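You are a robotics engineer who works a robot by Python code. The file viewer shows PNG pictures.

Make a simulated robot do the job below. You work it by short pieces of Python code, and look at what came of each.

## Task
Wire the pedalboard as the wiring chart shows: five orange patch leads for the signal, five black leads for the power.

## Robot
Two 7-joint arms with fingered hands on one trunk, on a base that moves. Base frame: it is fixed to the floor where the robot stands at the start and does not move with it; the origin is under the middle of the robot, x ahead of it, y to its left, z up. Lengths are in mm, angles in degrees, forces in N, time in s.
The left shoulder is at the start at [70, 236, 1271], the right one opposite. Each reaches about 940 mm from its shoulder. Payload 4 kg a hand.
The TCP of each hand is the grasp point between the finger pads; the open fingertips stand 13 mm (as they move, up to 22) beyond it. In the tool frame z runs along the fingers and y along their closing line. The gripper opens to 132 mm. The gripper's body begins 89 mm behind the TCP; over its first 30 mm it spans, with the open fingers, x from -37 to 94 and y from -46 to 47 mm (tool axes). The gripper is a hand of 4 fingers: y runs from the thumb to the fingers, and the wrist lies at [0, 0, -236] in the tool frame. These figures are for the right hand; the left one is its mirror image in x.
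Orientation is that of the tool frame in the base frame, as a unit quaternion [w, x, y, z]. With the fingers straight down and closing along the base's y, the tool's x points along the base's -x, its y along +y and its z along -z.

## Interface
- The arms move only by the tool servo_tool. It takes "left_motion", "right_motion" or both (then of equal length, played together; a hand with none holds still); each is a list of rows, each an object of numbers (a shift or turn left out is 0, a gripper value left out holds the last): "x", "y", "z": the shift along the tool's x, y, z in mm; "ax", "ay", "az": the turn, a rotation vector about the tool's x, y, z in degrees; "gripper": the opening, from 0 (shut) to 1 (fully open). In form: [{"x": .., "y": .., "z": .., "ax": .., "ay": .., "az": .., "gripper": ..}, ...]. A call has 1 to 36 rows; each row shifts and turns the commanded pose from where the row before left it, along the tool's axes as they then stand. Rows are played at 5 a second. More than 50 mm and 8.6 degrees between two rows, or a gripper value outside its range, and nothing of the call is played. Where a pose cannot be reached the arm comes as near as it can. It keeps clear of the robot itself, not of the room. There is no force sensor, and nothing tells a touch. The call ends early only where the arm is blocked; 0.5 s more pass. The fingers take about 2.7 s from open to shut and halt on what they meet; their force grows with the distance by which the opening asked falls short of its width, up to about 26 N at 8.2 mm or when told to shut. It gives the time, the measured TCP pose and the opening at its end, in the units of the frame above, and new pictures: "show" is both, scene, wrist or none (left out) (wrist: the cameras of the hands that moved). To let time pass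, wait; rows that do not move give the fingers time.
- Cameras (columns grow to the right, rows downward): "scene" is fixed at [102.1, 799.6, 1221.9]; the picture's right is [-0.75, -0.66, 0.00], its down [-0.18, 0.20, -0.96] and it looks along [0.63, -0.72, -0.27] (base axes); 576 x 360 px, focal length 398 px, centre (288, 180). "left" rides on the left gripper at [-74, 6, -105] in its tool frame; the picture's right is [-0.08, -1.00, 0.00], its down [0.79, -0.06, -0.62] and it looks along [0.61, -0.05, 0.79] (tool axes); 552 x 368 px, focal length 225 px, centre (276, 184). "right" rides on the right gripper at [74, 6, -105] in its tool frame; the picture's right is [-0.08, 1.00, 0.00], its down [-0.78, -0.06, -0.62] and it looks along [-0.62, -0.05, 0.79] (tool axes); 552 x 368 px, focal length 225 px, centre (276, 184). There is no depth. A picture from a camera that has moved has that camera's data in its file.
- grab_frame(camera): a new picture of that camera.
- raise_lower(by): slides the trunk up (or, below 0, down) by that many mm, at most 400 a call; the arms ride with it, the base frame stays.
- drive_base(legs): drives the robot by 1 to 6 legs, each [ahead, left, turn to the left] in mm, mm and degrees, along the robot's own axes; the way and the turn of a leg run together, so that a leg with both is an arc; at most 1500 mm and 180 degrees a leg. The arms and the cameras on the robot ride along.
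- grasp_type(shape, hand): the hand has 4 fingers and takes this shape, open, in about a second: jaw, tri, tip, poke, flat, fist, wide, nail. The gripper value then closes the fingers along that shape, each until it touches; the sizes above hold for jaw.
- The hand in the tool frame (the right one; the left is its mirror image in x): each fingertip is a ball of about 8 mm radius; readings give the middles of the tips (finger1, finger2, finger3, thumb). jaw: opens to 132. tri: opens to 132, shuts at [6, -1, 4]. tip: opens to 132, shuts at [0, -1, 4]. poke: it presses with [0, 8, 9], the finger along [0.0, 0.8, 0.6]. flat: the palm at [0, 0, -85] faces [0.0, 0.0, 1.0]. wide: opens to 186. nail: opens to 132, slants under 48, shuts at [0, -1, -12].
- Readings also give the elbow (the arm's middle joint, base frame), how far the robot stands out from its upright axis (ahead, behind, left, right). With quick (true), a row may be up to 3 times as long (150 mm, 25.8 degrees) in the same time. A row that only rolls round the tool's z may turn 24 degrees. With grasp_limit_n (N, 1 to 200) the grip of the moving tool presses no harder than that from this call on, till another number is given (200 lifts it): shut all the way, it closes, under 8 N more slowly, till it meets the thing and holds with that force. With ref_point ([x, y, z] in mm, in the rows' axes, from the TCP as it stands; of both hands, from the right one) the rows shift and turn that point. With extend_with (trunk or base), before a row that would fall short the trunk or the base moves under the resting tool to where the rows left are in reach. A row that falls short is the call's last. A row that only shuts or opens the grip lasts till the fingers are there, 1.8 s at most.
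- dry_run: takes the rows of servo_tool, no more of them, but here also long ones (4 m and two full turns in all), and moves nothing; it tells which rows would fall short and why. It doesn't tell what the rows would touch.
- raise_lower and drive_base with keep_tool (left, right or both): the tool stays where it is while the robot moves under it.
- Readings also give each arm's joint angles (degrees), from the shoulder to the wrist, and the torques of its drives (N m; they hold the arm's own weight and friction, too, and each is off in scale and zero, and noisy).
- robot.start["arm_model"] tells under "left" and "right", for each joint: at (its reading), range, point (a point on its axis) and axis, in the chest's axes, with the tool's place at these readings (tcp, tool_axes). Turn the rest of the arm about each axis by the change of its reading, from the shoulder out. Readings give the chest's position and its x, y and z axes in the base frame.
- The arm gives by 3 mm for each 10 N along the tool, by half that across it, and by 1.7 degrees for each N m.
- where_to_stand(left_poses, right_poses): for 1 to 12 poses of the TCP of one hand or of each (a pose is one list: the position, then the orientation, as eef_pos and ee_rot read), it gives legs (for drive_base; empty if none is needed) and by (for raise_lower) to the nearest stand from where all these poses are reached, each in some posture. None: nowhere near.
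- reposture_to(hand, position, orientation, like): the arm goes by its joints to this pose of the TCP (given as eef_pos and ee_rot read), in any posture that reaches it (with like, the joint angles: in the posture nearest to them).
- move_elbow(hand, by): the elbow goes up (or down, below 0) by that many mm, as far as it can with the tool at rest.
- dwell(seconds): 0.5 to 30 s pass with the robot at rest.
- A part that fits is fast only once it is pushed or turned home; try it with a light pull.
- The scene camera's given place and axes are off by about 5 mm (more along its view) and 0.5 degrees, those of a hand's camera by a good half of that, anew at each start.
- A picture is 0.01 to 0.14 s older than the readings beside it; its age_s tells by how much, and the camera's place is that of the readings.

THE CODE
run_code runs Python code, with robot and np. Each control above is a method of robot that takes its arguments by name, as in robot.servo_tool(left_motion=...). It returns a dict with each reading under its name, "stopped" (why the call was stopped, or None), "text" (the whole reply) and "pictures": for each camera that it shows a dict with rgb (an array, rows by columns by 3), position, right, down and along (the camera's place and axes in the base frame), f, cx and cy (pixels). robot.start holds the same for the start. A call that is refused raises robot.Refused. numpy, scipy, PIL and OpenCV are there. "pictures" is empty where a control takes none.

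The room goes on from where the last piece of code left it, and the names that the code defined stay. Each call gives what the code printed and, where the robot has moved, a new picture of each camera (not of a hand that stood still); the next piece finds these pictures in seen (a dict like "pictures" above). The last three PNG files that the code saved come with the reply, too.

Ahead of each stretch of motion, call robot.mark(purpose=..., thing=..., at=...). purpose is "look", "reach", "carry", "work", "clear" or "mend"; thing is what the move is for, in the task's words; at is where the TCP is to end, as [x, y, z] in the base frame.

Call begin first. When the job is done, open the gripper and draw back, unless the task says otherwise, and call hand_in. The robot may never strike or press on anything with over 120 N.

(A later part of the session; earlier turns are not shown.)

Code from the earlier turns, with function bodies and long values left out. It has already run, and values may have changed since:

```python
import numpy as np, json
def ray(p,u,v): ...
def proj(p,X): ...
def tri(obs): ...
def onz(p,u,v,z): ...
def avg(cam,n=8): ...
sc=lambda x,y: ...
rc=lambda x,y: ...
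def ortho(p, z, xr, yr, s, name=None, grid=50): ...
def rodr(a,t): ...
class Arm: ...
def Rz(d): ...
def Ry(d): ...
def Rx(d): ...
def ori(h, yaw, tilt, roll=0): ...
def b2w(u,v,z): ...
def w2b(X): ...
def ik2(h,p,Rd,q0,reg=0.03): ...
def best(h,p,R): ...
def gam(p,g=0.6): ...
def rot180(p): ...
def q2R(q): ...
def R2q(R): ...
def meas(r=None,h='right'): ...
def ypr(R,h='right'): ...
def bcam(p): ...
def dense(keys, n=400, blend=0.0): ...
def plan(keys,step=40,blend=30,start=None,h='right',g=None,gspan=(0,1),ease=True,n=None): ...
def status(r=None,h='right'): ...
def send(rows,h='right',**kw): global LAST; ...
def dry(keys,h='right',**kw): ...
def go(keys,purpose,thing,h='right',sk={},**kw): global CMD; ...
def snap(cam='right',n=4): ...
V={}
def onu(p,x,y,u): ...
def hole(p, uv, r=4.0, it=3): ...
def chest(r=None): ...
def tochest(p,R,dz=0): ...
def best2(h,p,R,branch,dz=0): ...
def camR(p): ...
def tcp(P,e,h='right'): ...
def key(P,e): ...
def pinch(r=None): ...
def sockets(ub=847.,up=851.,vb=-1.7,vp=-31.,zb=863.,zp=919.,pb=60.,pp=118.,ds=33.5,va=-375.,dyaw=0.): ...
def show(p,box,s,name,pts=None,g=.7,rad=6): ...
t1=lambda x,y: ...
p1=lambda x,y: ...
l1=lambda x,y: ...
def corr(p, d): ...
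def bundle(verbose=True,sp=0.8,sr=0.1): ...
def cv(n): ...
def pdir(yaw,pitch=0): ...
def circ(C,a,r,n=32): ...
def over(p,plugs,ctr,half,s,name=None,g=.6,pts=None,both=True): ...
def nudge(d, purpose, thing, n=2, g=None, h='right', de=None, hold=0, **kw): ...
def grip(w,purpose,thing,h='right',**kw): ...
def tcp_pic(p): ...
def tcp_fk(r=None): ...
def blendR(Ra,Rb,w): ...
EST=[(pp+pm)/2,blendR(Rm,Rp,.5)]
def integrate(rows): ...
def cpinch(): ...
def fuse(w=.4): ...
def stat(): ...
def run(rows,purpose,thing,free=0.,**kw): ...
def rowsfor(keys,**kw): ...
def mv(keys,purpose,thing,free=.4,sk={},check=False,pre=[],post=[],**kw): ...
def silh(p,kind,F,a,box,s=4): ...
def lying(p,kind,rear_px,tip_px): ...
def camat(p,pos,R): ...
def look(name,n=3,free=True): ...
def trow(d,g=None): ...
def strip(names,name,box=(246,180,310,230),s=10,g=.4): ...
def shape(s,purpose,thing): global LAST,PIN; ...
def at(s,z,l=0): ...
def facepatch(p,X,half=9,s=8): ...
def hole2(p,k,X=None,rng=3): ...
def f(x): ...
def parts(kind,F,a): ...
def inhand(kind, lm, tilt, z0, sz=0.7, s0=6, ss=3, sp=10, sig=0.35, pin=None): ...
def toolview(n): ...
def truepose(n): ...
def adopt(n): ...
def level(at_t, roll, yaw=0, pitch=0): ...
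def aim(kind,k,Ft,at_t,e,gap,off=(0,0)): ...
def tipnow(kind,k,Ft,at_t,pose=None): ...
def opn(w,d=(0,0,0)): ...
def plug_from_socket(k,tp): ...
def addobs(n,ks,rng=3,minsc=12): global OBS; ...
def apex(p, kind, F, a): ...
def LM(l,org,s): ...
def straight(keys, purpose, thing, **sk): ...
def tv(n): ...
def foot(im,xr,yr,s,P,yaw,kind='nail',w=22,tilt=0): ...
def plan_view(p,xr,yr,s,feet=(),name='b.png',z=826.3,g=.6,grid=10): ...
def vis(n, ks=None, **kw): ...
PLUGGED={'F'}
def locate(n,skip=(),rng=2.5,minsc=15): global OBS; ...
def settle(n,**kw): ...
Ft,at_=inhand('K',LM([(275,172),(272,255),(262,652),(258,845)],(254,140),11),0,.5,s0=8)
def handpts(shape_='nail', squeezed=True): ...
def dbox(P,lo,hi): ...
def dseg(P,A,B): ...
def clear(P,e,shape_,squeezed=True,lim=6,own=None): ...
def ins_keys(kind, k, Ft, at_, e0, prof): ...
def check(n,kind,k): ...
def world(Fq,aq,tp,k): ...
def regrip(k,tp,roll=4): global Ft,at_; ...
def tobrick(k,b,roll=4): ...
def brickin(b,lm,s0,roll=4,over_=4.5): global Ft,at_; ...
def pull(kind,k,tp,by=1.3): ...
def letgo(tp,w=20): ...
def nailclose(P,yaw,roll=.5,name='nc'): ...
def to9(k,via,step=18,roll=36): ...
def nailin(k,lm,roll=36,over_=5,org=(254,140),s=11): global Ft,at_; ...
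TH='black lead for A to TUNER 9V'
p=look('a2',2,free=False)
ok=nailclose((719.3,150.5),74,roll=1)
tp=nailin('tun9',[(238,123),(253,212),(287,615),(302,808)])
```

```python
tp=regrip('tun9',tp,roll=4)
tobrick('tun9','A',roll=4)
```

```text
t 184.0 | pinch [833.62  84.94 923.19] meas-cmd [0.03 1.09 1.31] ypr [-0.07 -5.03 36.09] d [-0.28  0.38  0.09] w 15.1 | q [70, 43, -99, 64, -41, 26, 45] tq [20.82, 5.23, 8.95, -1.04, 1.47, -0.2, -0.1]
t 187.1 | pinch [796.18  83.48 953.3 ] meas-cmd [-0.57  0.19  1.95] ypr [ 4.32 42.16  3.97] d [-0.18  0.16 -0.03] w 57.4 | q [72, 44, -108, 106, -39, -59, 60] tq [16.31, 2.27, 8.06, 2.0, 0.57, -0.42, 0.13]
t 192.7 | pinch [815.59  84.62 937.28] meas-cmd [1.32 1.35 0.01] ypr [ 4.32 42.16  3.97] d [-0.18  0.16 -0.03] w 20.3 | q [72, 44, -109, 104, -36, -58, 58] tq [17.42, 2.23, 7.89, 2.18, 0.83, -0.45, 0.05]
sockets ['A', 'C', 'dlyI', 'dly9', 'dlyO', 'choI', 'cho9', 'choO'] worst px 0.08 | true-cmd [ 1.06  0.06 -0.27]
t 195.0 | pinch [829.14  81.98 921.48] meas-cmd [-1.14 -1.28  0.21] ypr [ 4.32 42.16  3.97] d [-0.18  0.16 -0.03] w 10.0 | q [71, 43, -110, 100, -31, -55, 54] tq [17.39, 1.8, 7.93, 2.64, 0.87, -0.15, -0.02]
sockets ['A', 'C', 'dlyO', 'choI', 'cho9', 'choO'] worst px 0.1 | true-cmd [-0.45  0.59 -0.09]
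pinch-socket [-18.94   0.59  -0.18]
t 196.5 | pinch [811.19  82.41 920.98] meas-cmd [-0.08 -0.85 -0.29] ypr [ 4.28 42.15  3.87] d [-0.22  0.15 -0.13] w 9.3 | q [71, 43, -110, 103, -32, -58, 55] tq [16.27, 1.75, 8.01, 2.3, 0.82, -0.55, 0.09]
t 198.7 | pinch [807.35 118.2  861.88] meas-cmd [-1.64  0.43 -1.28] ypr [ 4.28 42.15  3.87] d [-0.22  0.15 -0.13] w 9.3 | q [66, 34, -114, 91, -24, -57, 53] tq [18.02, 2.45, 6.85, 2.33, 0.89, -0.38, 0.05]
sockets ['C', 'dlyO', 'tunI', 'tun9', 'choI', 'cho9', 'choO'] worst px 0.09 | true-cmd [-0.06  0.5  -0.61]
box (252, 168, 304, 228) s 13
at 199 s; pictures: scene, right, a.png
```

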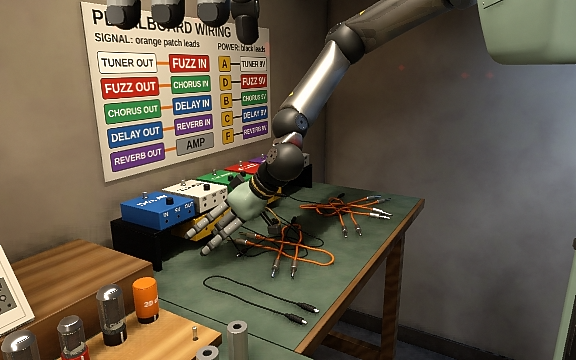

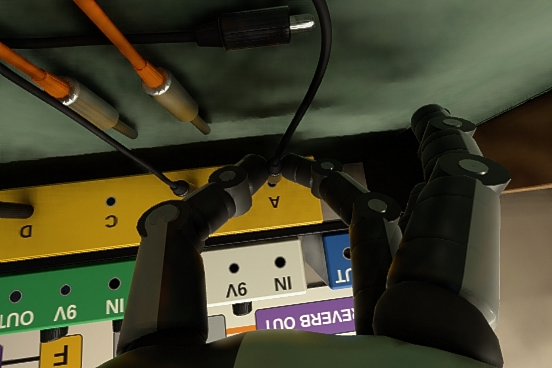

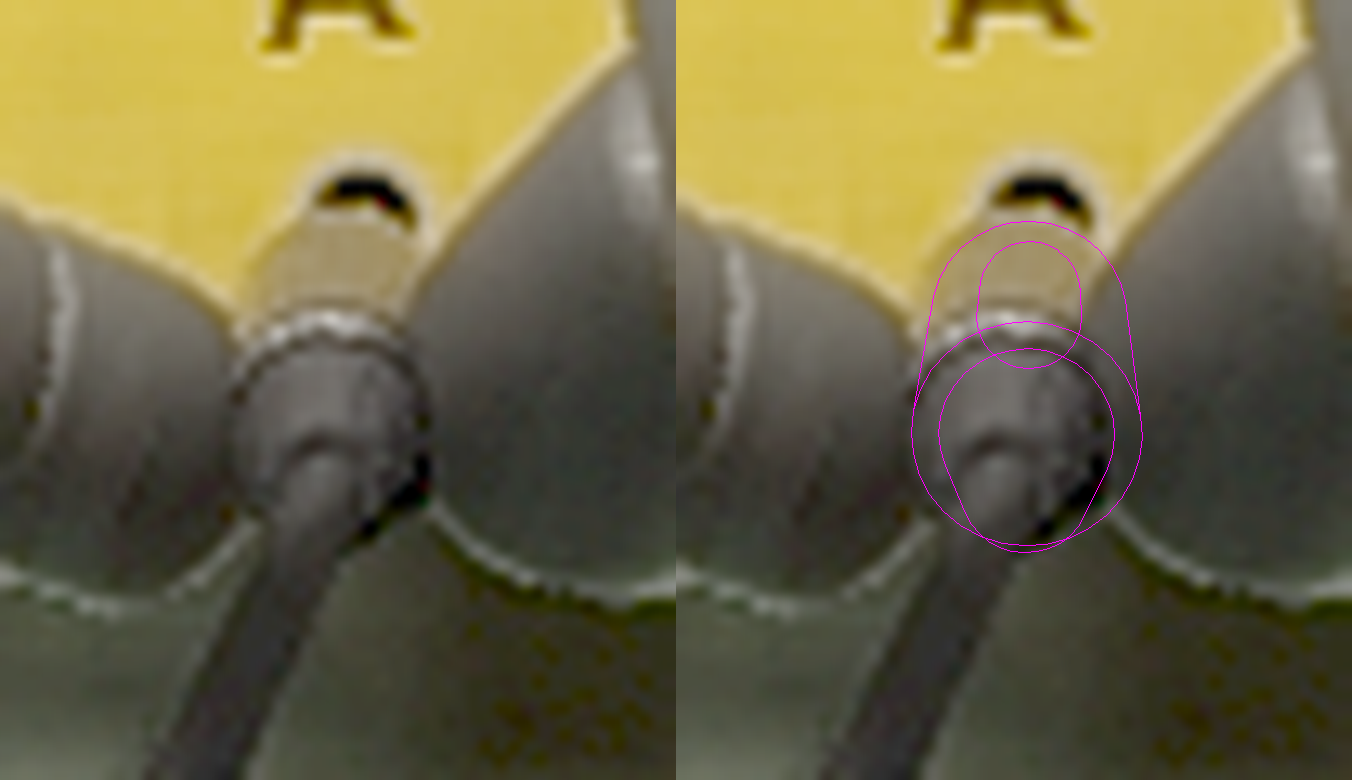

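```python
tp=brickin('A',[None,(338,205),(330,340),(322,437)],4.8,roll=4,over_=5)
print(tp)
```

```text
s,side,drop,pitch,yaw [ 4.84  0.34 -0.61  2.17 -4.91] sd [0.7  0.12 0.22 0.54 0.51] res [-0.  -0.1 -0.1  0.5  0.1 -0.3]
(np.float64(4.917865078247259), np.float64(40.17080132132899), 4)
extra yaw 0
t 200.6 | pinch [831.48 115.5  863.08] meas-cmd [-3.62 -1.5   0.44] ypr [ 5.57 39.97  4.17] d [ 0.65 -0.2   0.17] w 9.3 | q [68, 34, -113, 88, -26, -50, 53] tq [23.02, 3.59, 10.17, -2.11, 2.08, -1.98, 0.01]
sockets ['C', 'tunI', 'tun9', 'choI', 'cho9'] worst px 0.13 | true-cmd [-4.07 -0.    0.36]
tip-socket [9.93 0.29 0.21]
(array([828.57, 117.75, 865.92]), array([[-0.77, -0.1 ,  0.63],
       [-0.03,  0.99,  0.12],
       [-0.64,  0.07, -0.77]]))
at 201 s; pictures: scene, right
```

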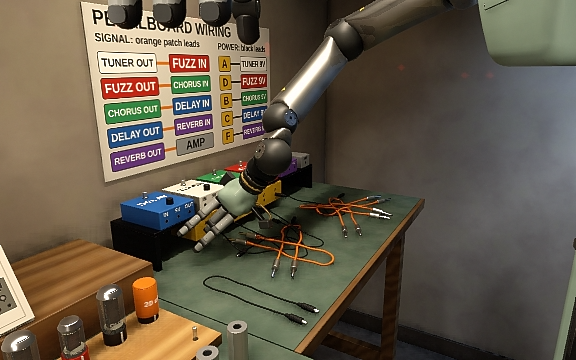

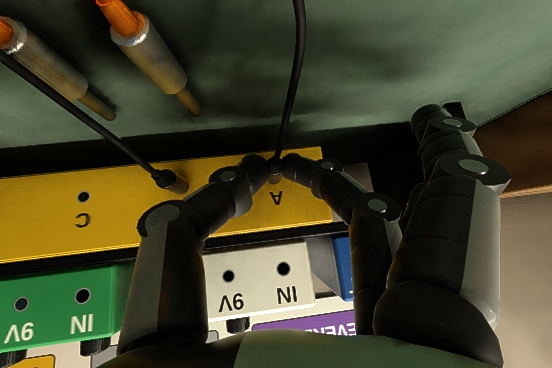

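```python
show(V['A_in'],(246,170,310,230),12,'a.png',g=.45)
```

```text
at 201 s; pictures: a.png
```

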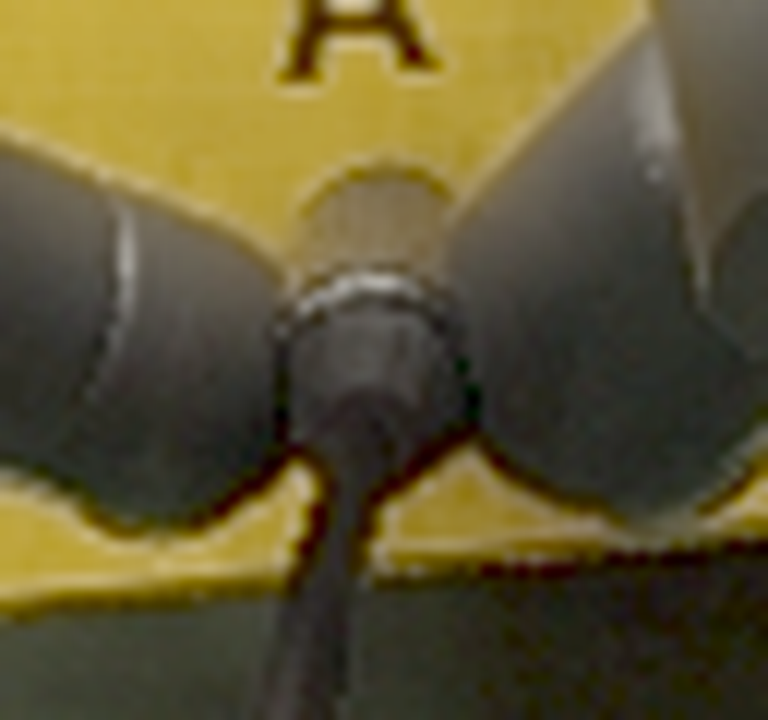

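```python
tp=pull('K','A',tp)
strip(['A_in','A_pull'],'a.png',box=(246,170,310,230),s=8,g=.45)
```

```text
t 201.4 | pinch [830.65 115.95 863.59] meas-cmd [ 0.92 -1.04  0.68] ypr [ 5.31 40.06  4.12] d [ 0.4  -0.11  0.12] w 8.8 | q [68, 34, -113, 88, -26, -51, 53] tq [20.5, 3.75, 9.0, 0.85, 1.36, -1.26, 0.0]
sockets ['C', 'tunI', 'tun9', 'choI', 'cho9'] worst px 0.12 | true-cmd [ 0.78 -0.21  0.59]
tip-socket [ 9.41 -0.02  0.78]
at 201 s; pictures: scene, a.png
```

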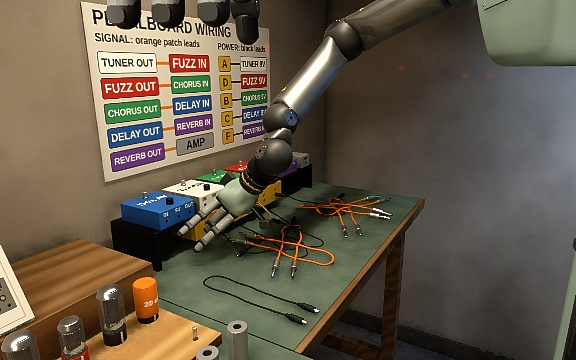

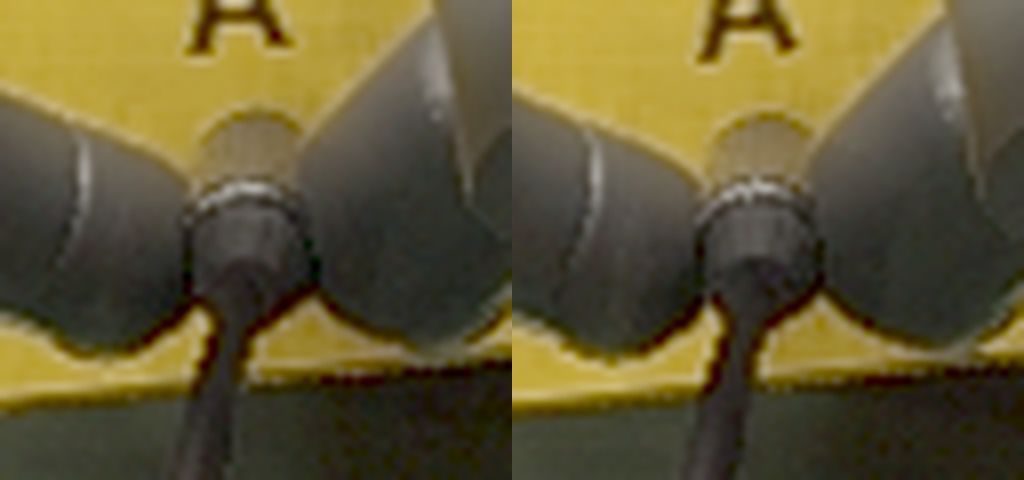

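```python
PLUGGED.add('A');r=letgo(tp)
print(robot.start['arm_model']['right'])
e0=tuple(ypr(EST[1]));P0=cpinch()
for y in (175,-185):
    rows,end,_=rowsfor([(P0+[-20,0,24],e0),((700,160,960),(y*.3,15,2)),((500,230,900),(y,0,1))],step=40)
    print(len(rows),robot.dry_run(right_motion=rows[:36])['text'])
```

```text
t 203.1 | pinch [831.56 115.87 864.79] meas-cmd [ 1.12 -0.92  1.35] ypr [ 5.21 40.17  4.14] d [ 0.29 -0.    0.14] w 19.7 | q [68, 34, -113, 88, -26, -51, 53] tq [18.12, 2.04, 7.86, 1.8, 0.83, -0.42, 0.05]
{'at': [-7.8, 137.93, 11.85, 105.91, -73.59, 45.05, 31.46], 'range': [[-66.0, 170.0], [-23.0, 147.0], [-147.0, 147.0], [2.0, 144.0], [-84.0, 84.0], [-115.0, 115.0], [-172.0, 172.0]], 'point': [[66.9, -162.1, 0.5], [66.9, -235.3, 0.5], [77.2, -305.1, 77.2], [132.3, -463.2, 256.3], [402.5, -389.6, 223.6], [431.7, -437.0, 168.2], [431.9, -437.0, 113.2]], 'axis': [[0.0, -1.0, 0.0001], [-0.9911, 0.0, 0.1333], [0.099, -0.6699, 0.7358], [-0.116, 0.7267, 0.6771], [0.3661, -0.6025, 0.7092], [0.8529, 0.522, 0.0031], [0.0038, -0.0002, -1.0]], 'slides': [False, False, False, False, False, False, False], 'tcp': [432.6, -437.1, -68.1], 'tool_axes': [[-1.0, 0.0, -0.0038], [0.0, 1.0, -0.0002], [0.0038, -0.0002, -1.0]]}
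27 every row is in reach
right fingertips at the last pose, as now bent (base frame): [[481.0, 221.0, 917.0], [449.0, 300.0, 900.0], [435.0, 218.0, 914.0], [445.0, 338.0, 901.0]]
30 right hand would fall short: row 14, 15, 16, 17, 18, 19, 20, 21, 22, 23, 24, 25, 26, 27, 28, 29 (row 14: joint 5, 7 at its end (1 is at the shoulder); short by 5.0 mm and 3.0 degrees; another posture of the arm reaches the last pose; with extend_with the robot looks for a place from which the rows are in reach)
right fingertips at the last pose, as now bent (base frame): [[481.0, 221.0, 918.0], [449.0, 300.0, 900.0], [435.0, 218.0, 915.0], [445.0, 338.0, 902.0]]
at 203 s; pictures: scene, right
```

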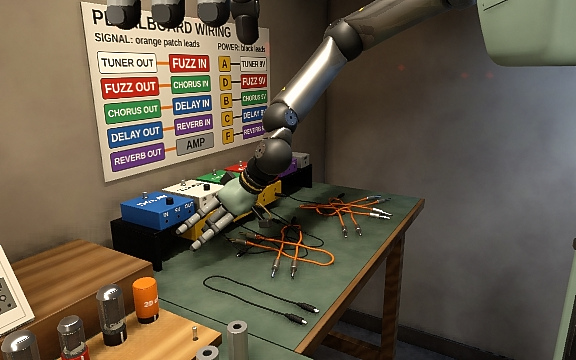

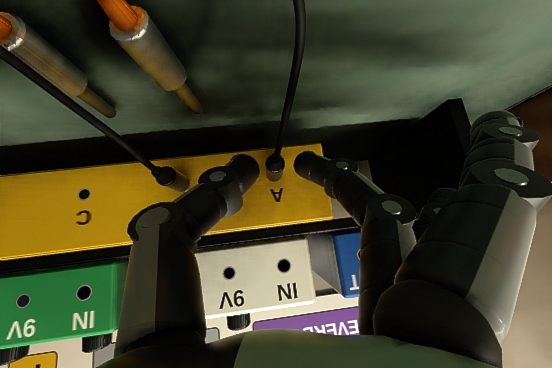

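```python
TH='black lead for C to DELAY 9V'
r=mv([(P0+[-20,0,24],e0),((720,160,950),(55,15,2)),((560,215,935),(160,0,1))],'reach',TH,step=40,check=True,g=.6,gspan=(.3,1))
shape('nail','reach',TH)
p=look('K0_a',3)
plan_view(tv('K0_a'),(470,620),(150,330),5,[((515,230),175,'nail',22)])
```

```text
t 208.7 | pinch [561.38 213.84 936.48] meas-cmd [ 1.39 -1.17  1.48] ypr [160.05   0.16   0.93] d [ 0.05  0.16 -0.07] w 77.9 | q [95, 6, -126, 104, -55, -3, -44] tq [18.34, 0.6, 7.15, 0.75, 0.02, 0.21, -0.02]
at 210 s; pictures: scene, right, b.png
```

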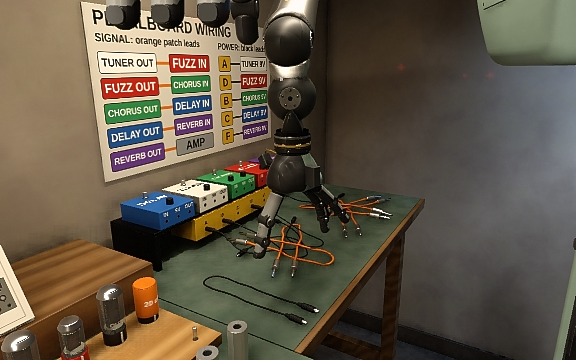

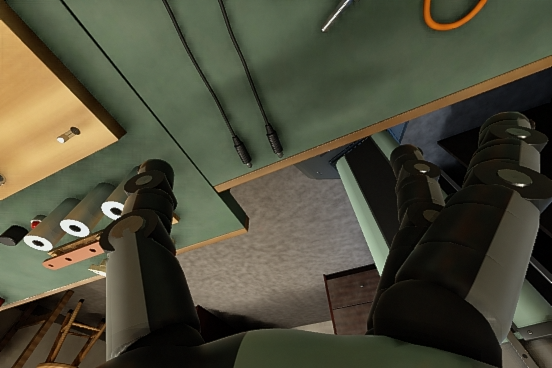

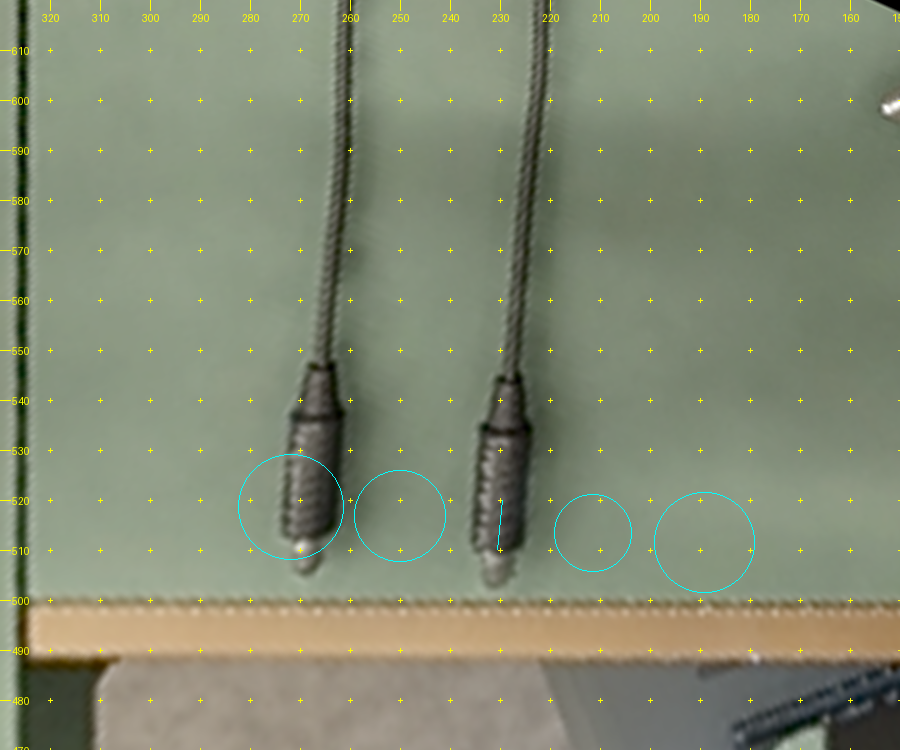

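```python
r=mv([((505,231,880),(176,0,1.5)),((491,232,845),(176,0,1.5))],'reach',TH,g=22/132,gspan=(0,.01),n=11,check=True,sk=dict(grasp_limit_n=5))
p=look('K0_b',3)
plan_view(tv('K0_b'),(470,570),(170,310),7,[((491,232),176,'nail',22),((527,229.5),176,'nail',22)])
```

```text
t 212.3 | pinch [491.67 231.55 844.87] meas-cmd [ 0.67 -0.47 -0.13] ypr [176.34   0.1    1.6 ] d [0.34 0.1  0.1 ] w 23.6 | q [78, -3, -128, 94, -54, -13, -59] tq [16.57, -1.53, 6.73, 1.48, -0.19, 0.05, 0.09]
at 212 s; pictures: scene, right, b.png
```

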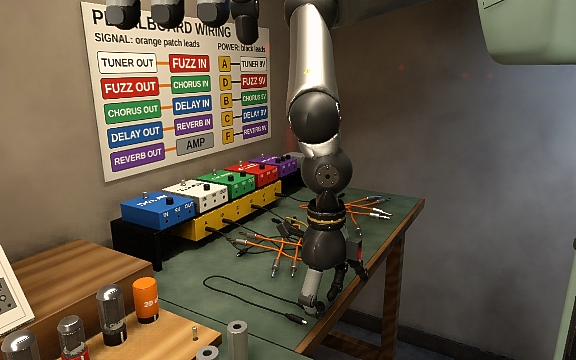

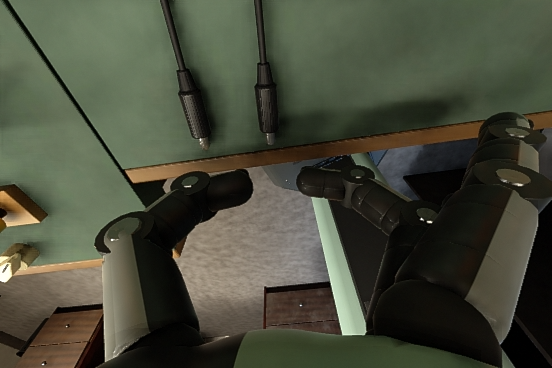

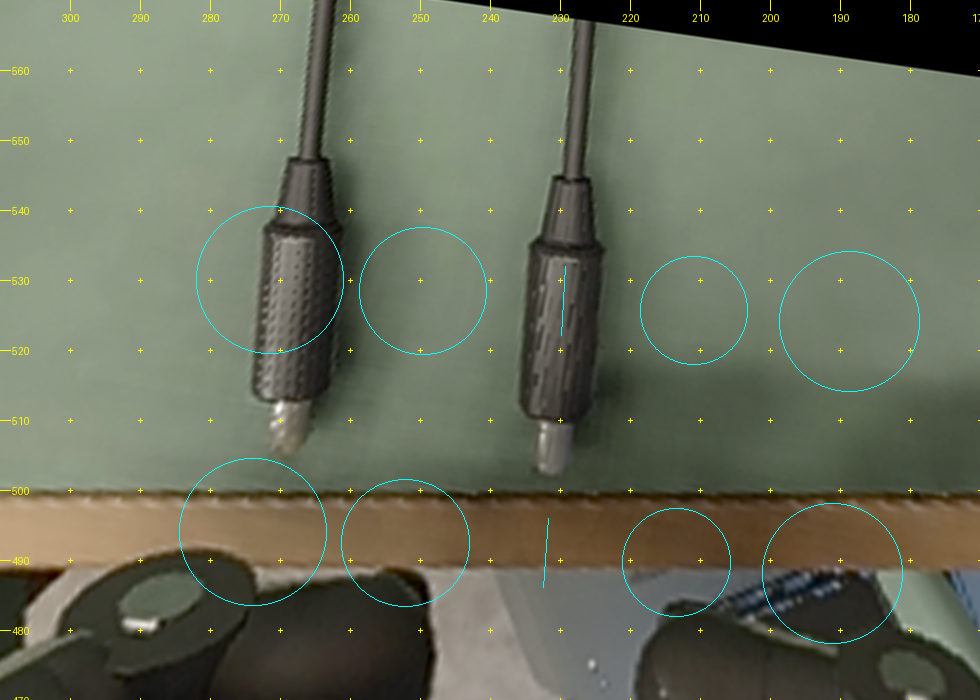

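```python
e=(176,0,1.5)
r=straight([((490.5,231.6,836),e),((490.5,231.5,828.5),e),((499,231,827.7),e),((509,230.5,827.7),e),((519,230,827.7),e),((527.5,229.5,827.7),e)],'reach',TH,grasp_limit_n=5)
p=look('K0_c',3)
plan_view(tv('K0_c'),(490,600),(170,310),7,[((527.5,229.5),176,'nail',22)])
```

```text
t 214.6 | pinch [527.05 227.68 830.18] meas-cmd [-0.41 -1.79  2.47] ypr [175.88  -0.27   1.28] d [-0.12 -0.27 -0.22] w 21.5 | q [76, 1, -126, 88, -54, -13, -67] tq [16.54, -0.45, 5.89, 1.24, -0.21, -0.14, 0.12]
at 215 s; pictures: scene, right, b.png
```

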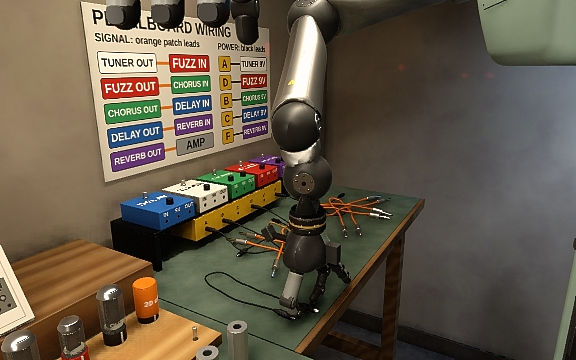

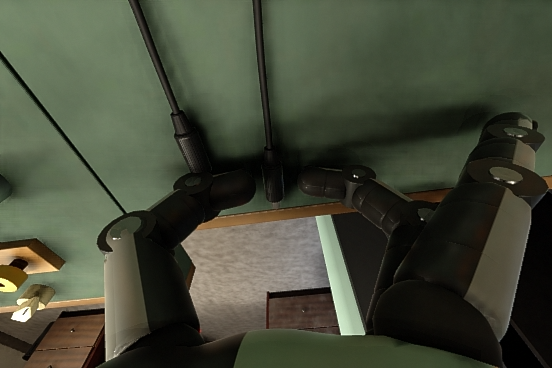

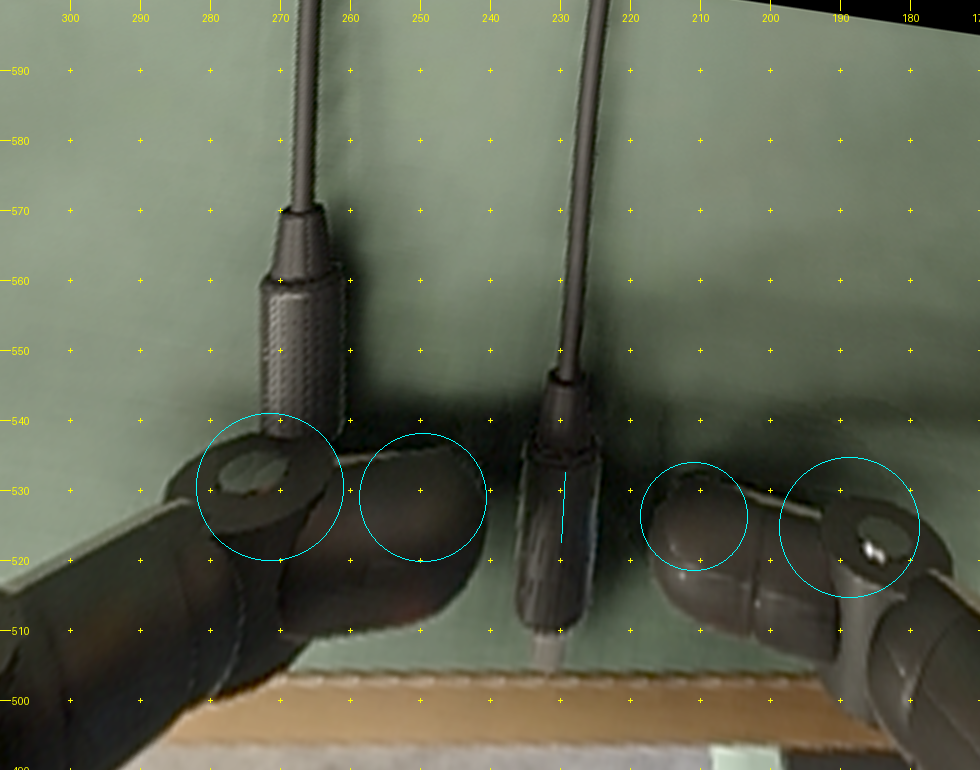

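```python
r=straight([((534,229.3,828.3),e),((539.5,229,828.3),e),((533,229.4,828),e),((528,229.7,827.5),e)],'reach',TH,grasp_limit_n=5)
p=look('K0_d',3)
plan_view(tv('K0_d'),(490,600),(170,310),7,[((528,229.7),176,'nail',22)])
```

```text
t 215.8 | pinch [526.93 226.99 824.68] meas-cmd [-1.05 -2.68 -2.83] ypr [175.88  -0.15   1.27] d [-0.12 -0.15 -0.23] w 21.4 | q [76, 1, -126, 88, -54, -13, -67] tq [17.42, -1.65, 6.41, 1.33, -0.16, 0.01, 0.07]
at 216 s; pictures: scene, b.png
```

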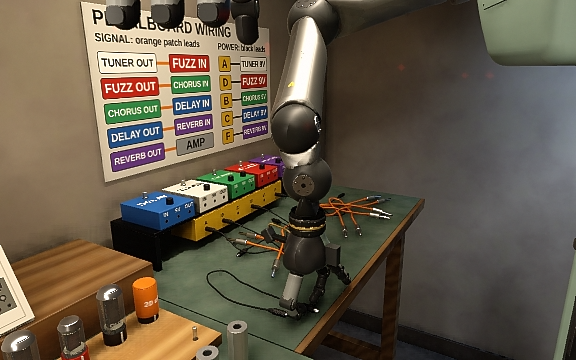

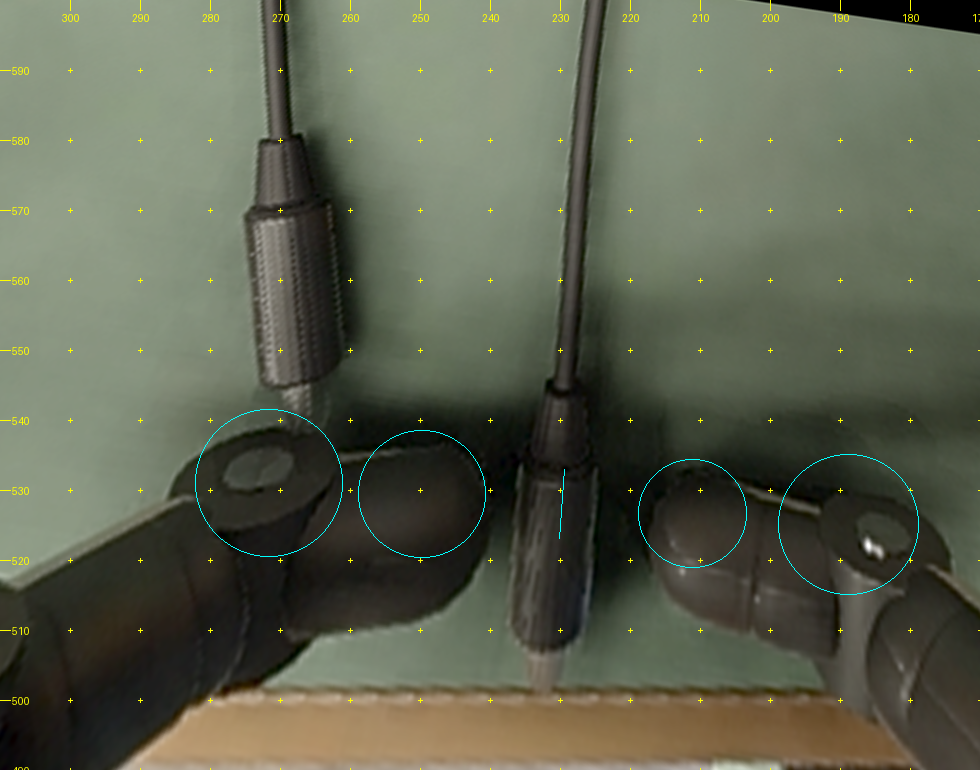

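```python
ok=nailclose((526.3,230.2),176,roll=1)
if ok:to9('dly9',[((580,225,890),(135,0,5)),((690,205,925),(55,0,20)),((775,199,925),(8,-2,33))],step=22)
```

```text
t 216.4 | pinch [525.87 228.68 824.08] meas-cmd [-0.44 -1.51 -0.72] ypr [176.     0.06   0.92] d [-0.    0.06 -0.08] w 21.5 | q [75, 1, -126, 88, -54, -13, -68] tq [15.57, -0.95, 6.12, 1.93, -0.05, 0.19, 0.02]
t 217.3 | pinch [524.85 227.65 824.48] meas-cmd [-1.45 -2.53 -0.32] ypr [176.     0.06   0.92] d [-0.    0.06 -0.08] w 8.1 | q [75, 1, -126, 88, -54, -13, -68] tq [16.53, -0.27, 5.88, 1.46, -0.33, 0.1, 0.16]
t 218.5 | pinch [526.06 229.15 854.28] meas-cmd [-0.25 -1.04 -0.52] ypr [176.     0.06   0.92] d [-0.    0.06 -0.08] w 5.3 | q [78, 2, -124, 92, -56, -12, -65] tq [17.63, -0.73, 6.85, 1.01, -0.18, 0.13, 0.03]
[[22.5, 82.3, 1.6], [0.2, 8.7, -11.3], [-23.5, 84.8, 1.3], [0.3, -14.1, -11.4]]
t 229.0 | pinch [808.69 198.62 920.5 ] meas-cmd [ 0.71 -0.76 -0.85] ypr [ 0.14 -2.9  36.11] d [0.14 0.1  0.11] w 3.6 | q [59, 33, -76, 64, -51, 7, 42] tq [20.09, 3.89, 8.28, 2.98, 0.9, 0.54, 0.09]
[[22.2, 78.2, 3.1], [-0.1, 7.9, -11.3], [-23.4, 77.5, 3.8], [0.4, -13.0, -12.9]]
sockets ['dlyI', 'dly9', 'dlyO'] worst px 0.04 | true-cmd [-0.44  0.21 -0.73]
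at 229 s; pictures: scene, right, a.png
```

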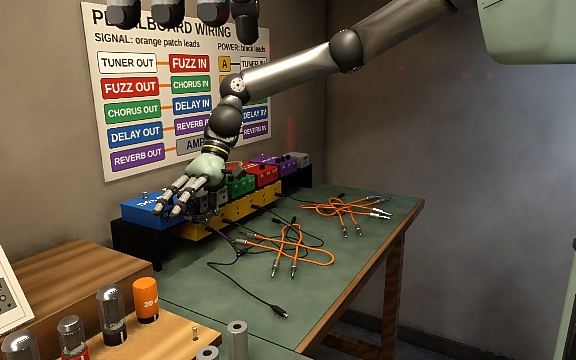

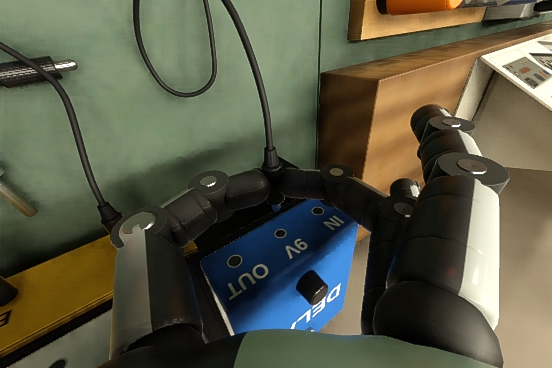

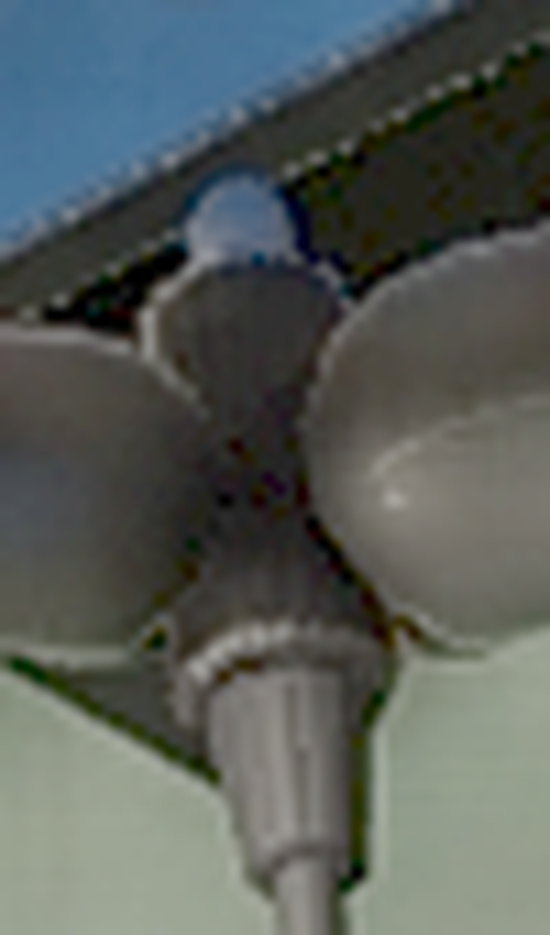

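```python
print([k for k in V if k.endswith('_s')])
strip([k for k in ['cho9_s','fuz9_s','tun9_s','dly9_s'] if k in V],'a.png',box=(246,140,312,225),s=6,g=.4)
F_,a_=inhand('K',LM([(243,168),(250,252),(285,662),(305,850)],(254,140),11),0,.5,s0=8,sz=2)
over(toolview('dly9_s'),[('K',F_,a_)],np.array([279,182]),(25,42),9,'b.png',g=.4)
```

```text
['B_s', 'fuz9_s', 'D_s', 'tun9_s', 'A_s', 'dly9_s']
s,side,drop,pitch,yaw [ 9.38 -0.49  1.05  4.19 -0.26] sd [0.99 0.14 1.51 1.33 0.35] res [-0.1  0.1  0.  -0.2  0.2  0.1 -0.2 -0.1]
box (254, 140, 304, 224) s 9
at 229 s; pictures: a.png, b.png
```

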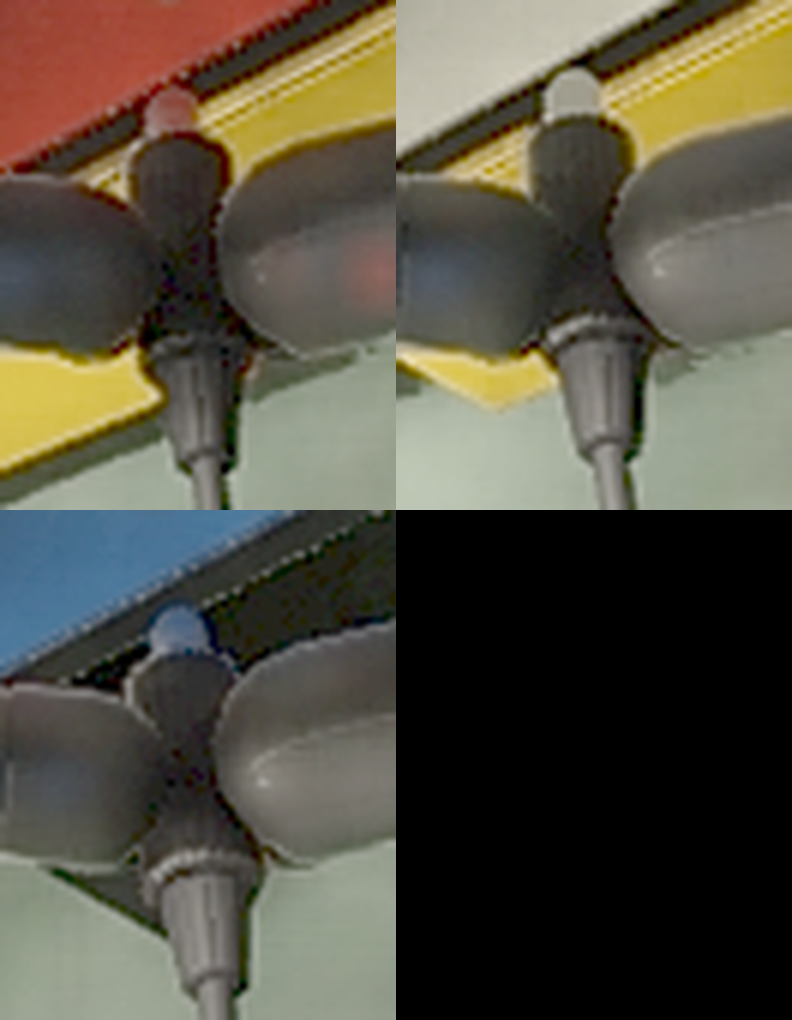

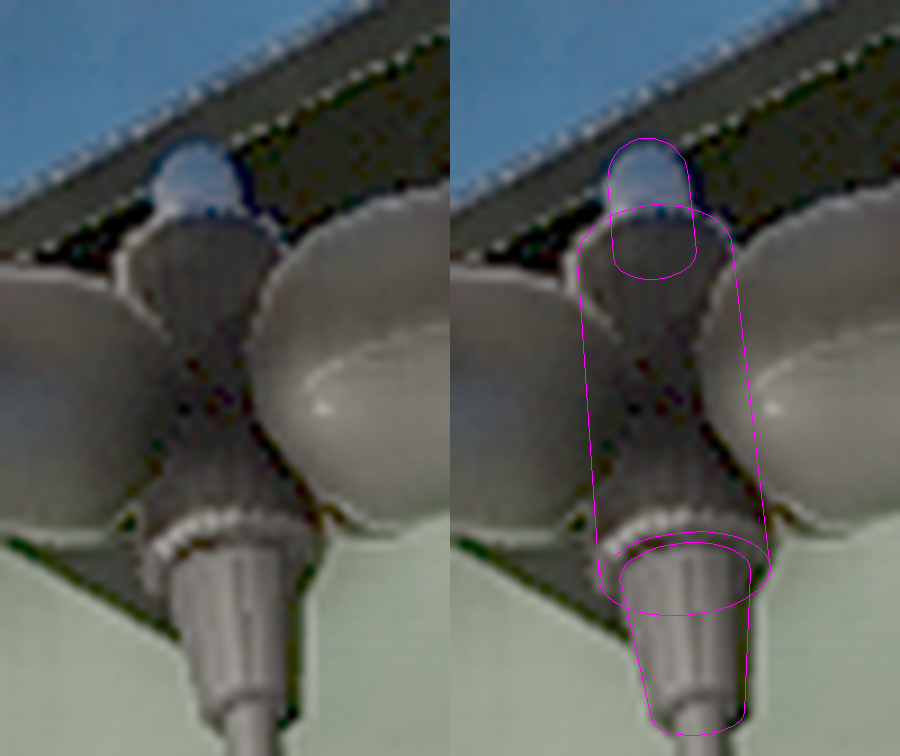

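```python
tp=nailin('dly9',[(243,168),(250,252),(285,662),(305,850)])
```

```text
s,side,drop,pitch,yaw [ 9.67 -0.46  0.61  3.84 -0.28] sd [0.46 0.11 0.67 0.78 0.34] res [-0.1  0.1  0.  -0.2  0.2  0.1 -0.2 -0. ]
(np.float64(0.3466906511645981), np.float64(-3.63393120969071), 36)
clear: {'thumb/tun': -2.7, 'thumb/dly': 0.5, 'finger/dly': 3.9, 'thumb/shelf': 3.9}
t 231.0 | pinch [834.87 198.6  922.25] meas-cmd [-5.05 -0.84  0.09] ypr [ 0.08 -3.81 35.6 ] d [-0.26 -0.18 -0.4 ] w 2.0 | q [62, 28, -78, 52, -54, 13, 38] tq [25.47, 4.47, 9.94, 1.01, 3.44, -0.36, -0.09]
sockets ['tunI', 'tun9'] worst px 0.4 | true-cmd [-7.85  2.09  4.54]
tip-socket [6.14 2.   4.49]
at 231 s; pictures: scene, right, a.png
```

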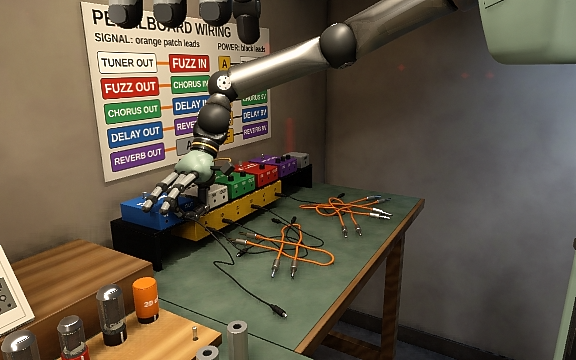

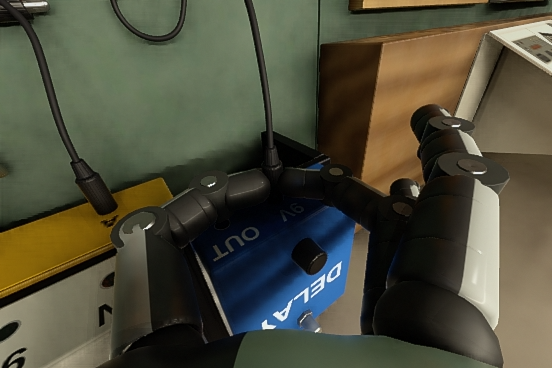

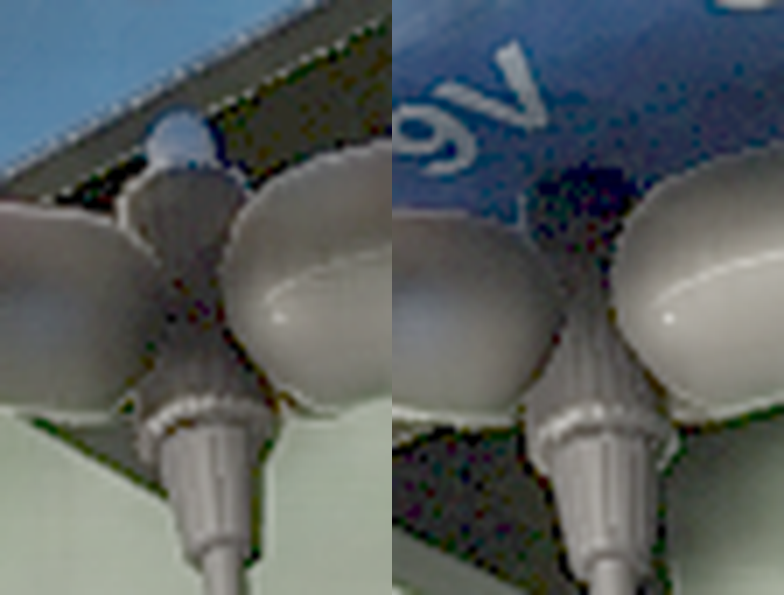

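```python
tp=(EST[0]+np.array([-5.2,0,0]),EST[1].copy())
tp=regrip('dly9',tp,roll=11)
over(toolview('dly9_rg2'),[('K',Ft,at_)],np.array([278,198]),(26,30),10,'a.png',g=.4)
```

```text
t 232.3 | pinch [834.36 198.69 922.54] meas-cmd [-0.86 -0.74  0.39] ypr [-0.01 -3.71 35.7 ] d [-0.35 -0.07 -0.3 ] w 13.9 | q [62, 29, -78, 53, -54, 12, 38] tq [22.37, 3.55, 7.3, 1.82, 0.77, 0.28, -0.02]
t 235.3 | pinch [797.35 199.45 951.73] meas-cmd [0.35 0.03 0.34] ypr [ 4.14 41.63 10.95] d [-0.36 -0.37 -0.05] w 56.8 | q [60, 33, -90, 96, -37, -61, 52] tq [18.26, 1.27, 8.72, 3.22, 0.92, -0.21, 0.08]
t 240.6 | pinch [815.61 197.96 939.36] meas-cmd [ 1.14 -1.45  2.11] ypr [ 4.76 41.88 11.19] d [ 0.26 -0.12  0.19] w 19.8 | q [60, 33, -92, 94, -34, -59, 50] tq [18.6, 2.46, 8.61, 3.23, 0.87, -0.29, 0.1]
sockets ['dlyI', 'dlyO', 'tunI', 'tun9', 'tunO'] worst px 0.11 | true-cmd [0.33 0.68 0.45]
t 243.2 | pinch [830.36 198.32 920.18] meas-cmd [-0.11 -1.05 -1.09] ypr [ 4.45 41.99 10.67] d [-0.05 -0.01 -0.33] w 7.6 | q [61, 32, -94, 89, -29, -57, 47] tq [18.26, 0.67, 8.72, 3.98, 1.05, 0.02, 0.06]
sockets ['tunI', 'tun9', 'tunO'] worst px 0.54 | true-cmd [ 0.06 -0.09 -0.56]
pinch-socket [-18.44  -0.11  -0.66]
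box (252, 168, 304, 228) s 10
at 243 s; pictures: scene, right, a.png
```

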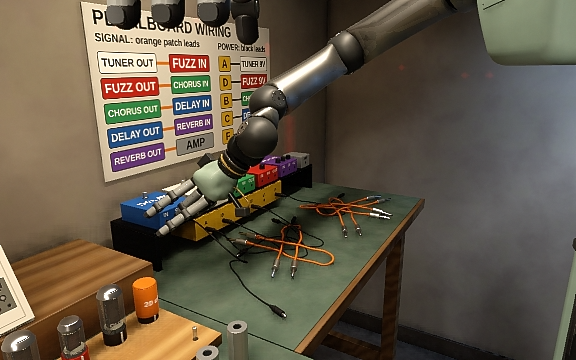

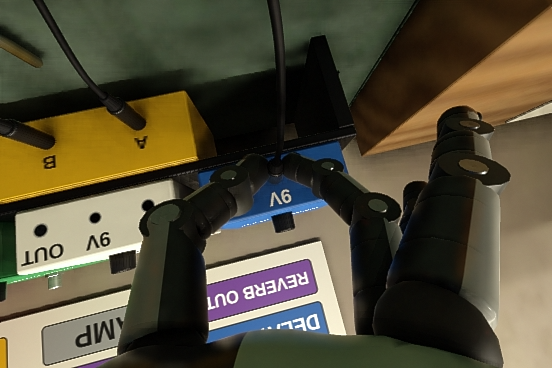

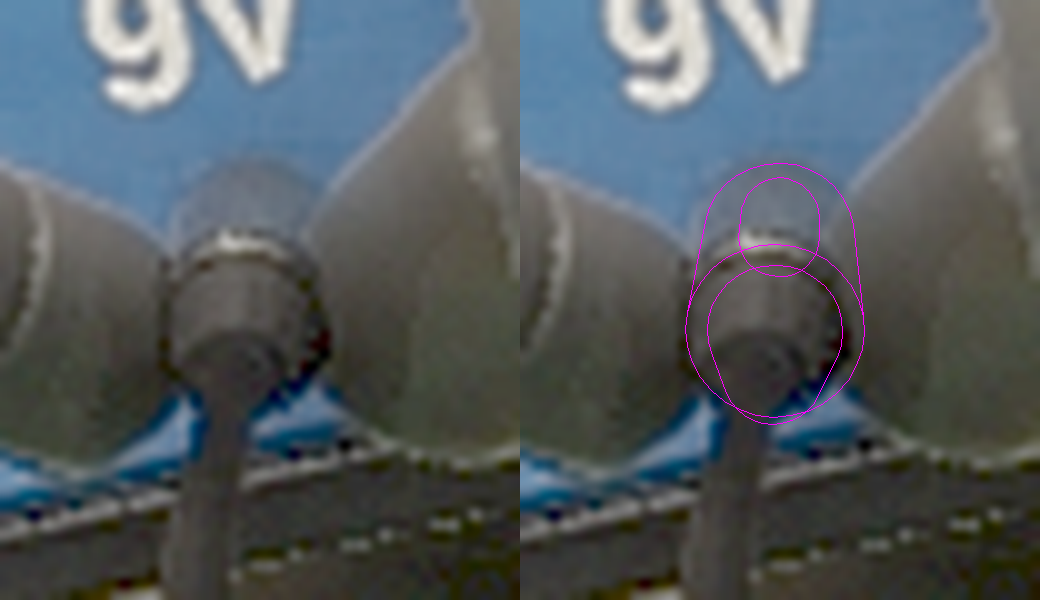

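```python
clear(aim('K','C',Ft,at_,(4.5,42,11),-9),(4.5,42,11),'tip',lim=9)
tobrick('dly9','C',roll=11)
```

```text
clear: {'wingF/brick': -0.5, 'wingF/shelf': 0.1, 'wingF/tun': 4.2, 'thumb/brick': 8.7}
t 244.9 | pinch [811.26 198.58 920.38] meas-cmd [-0.22 -0.8  -0.89] ypr [ 4.6  42.02 10.73] d [ 0.1   0.02 -0.27] w 7.0 | q [60, 32, -95, 92, -30, -59, 49] tq [17.48, 1.37, 8.67, 3.55, 0.85, -0.46, 0.17]
t 248.3 | pinch [807.83  -0.94 862.58] meas-cmd [-1.46  2.06 -0.06] ypr [ 4.47 42.04 10.67] d [-0.03  0.04 -0.33] w 7.0 | q [62, 55, -116, 100, 4, -46, 32] tq [14.19, 5.82, 7.23, 2.7, 1.16, -0.23, 0.12]
sockets ['E', 'dlyO', 'choI', 'cho9', 'fuzI', 'fuz9', 'fuzO'] worst px 0.12 | true-cmd [0.46 1.31 0.14]
box (252, 168, 304, 228) s 13
at 248 s; pictures: scene, right, a.png
```

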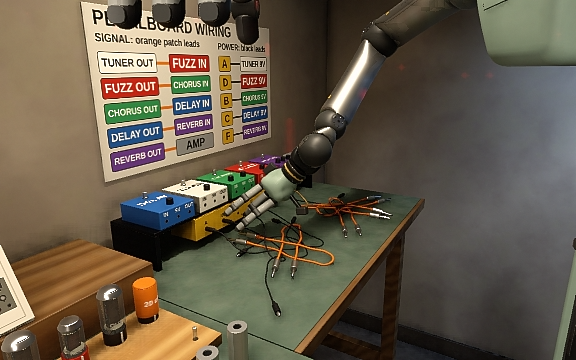

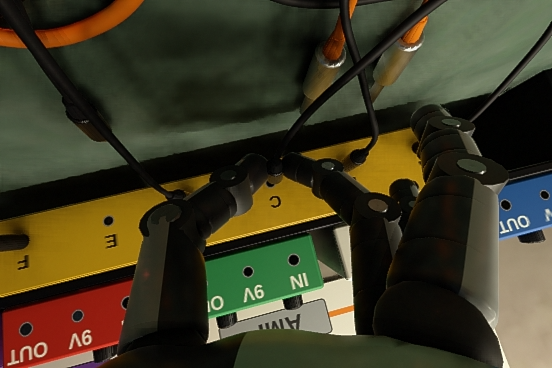

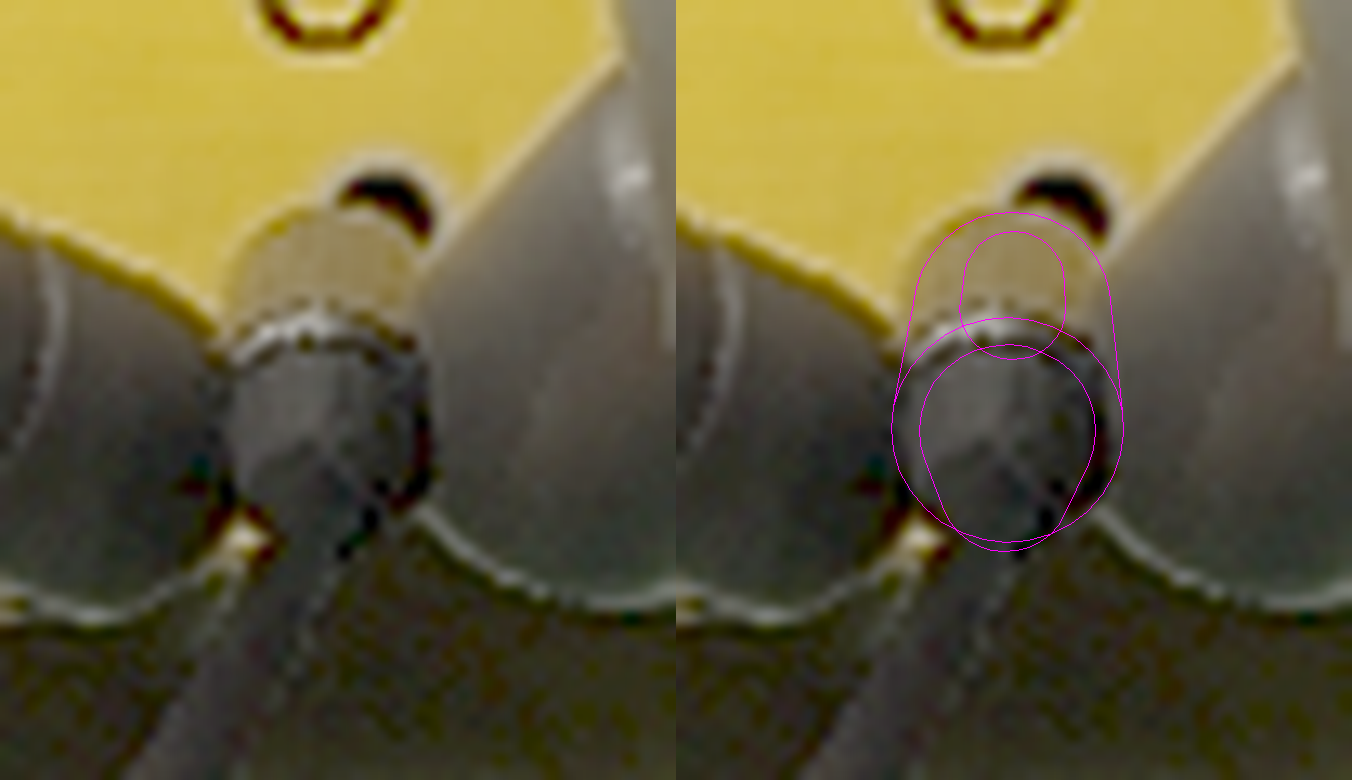

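```python
tp=brickin('C',[None,(326,205),(320,340),(316,440)],5.2,roll=11,over_=5)
show(V['C_in'],(246,170,310,230),10,'a.png',g=.45)
```

```text
s,side,drop,pitch,yaw [ 5.25  0.76 -0.7   2.32 -4.3 ] sd [0.7  0.12 0.22 0.54 0.51] res [-0.  -0.2 -0.   0.6  0.1 -0.4]
(np.float64(4.375984816649932), np.float64(40.50624280313367), 11)
extra yaw 0.9103409250621723
t 250.6 | pinch [831.87  -5.66 861.7 ] meas-cmd [-3.43 -2.22 -0.74] ypr [ 5.41 40.26 11.25] d [ 0.12 -0.24  0.25] w 7.1 | q [64, 55, -115, 96, -2, -40, 34] tq [17.72, 8.18, 9.14, -1.17, 2.28, -1.32, 0.11]
sockets ['E', 'dlyO', 'choI', 'cho9', 'fuzI', 'fuz9'] worst px 0.09 | true-cmd [-3.9  -1.99 -0.58]
tip-socket [10.08 -1.54 -0.72]
at 251 s; pictures: scene, right, a.png
```

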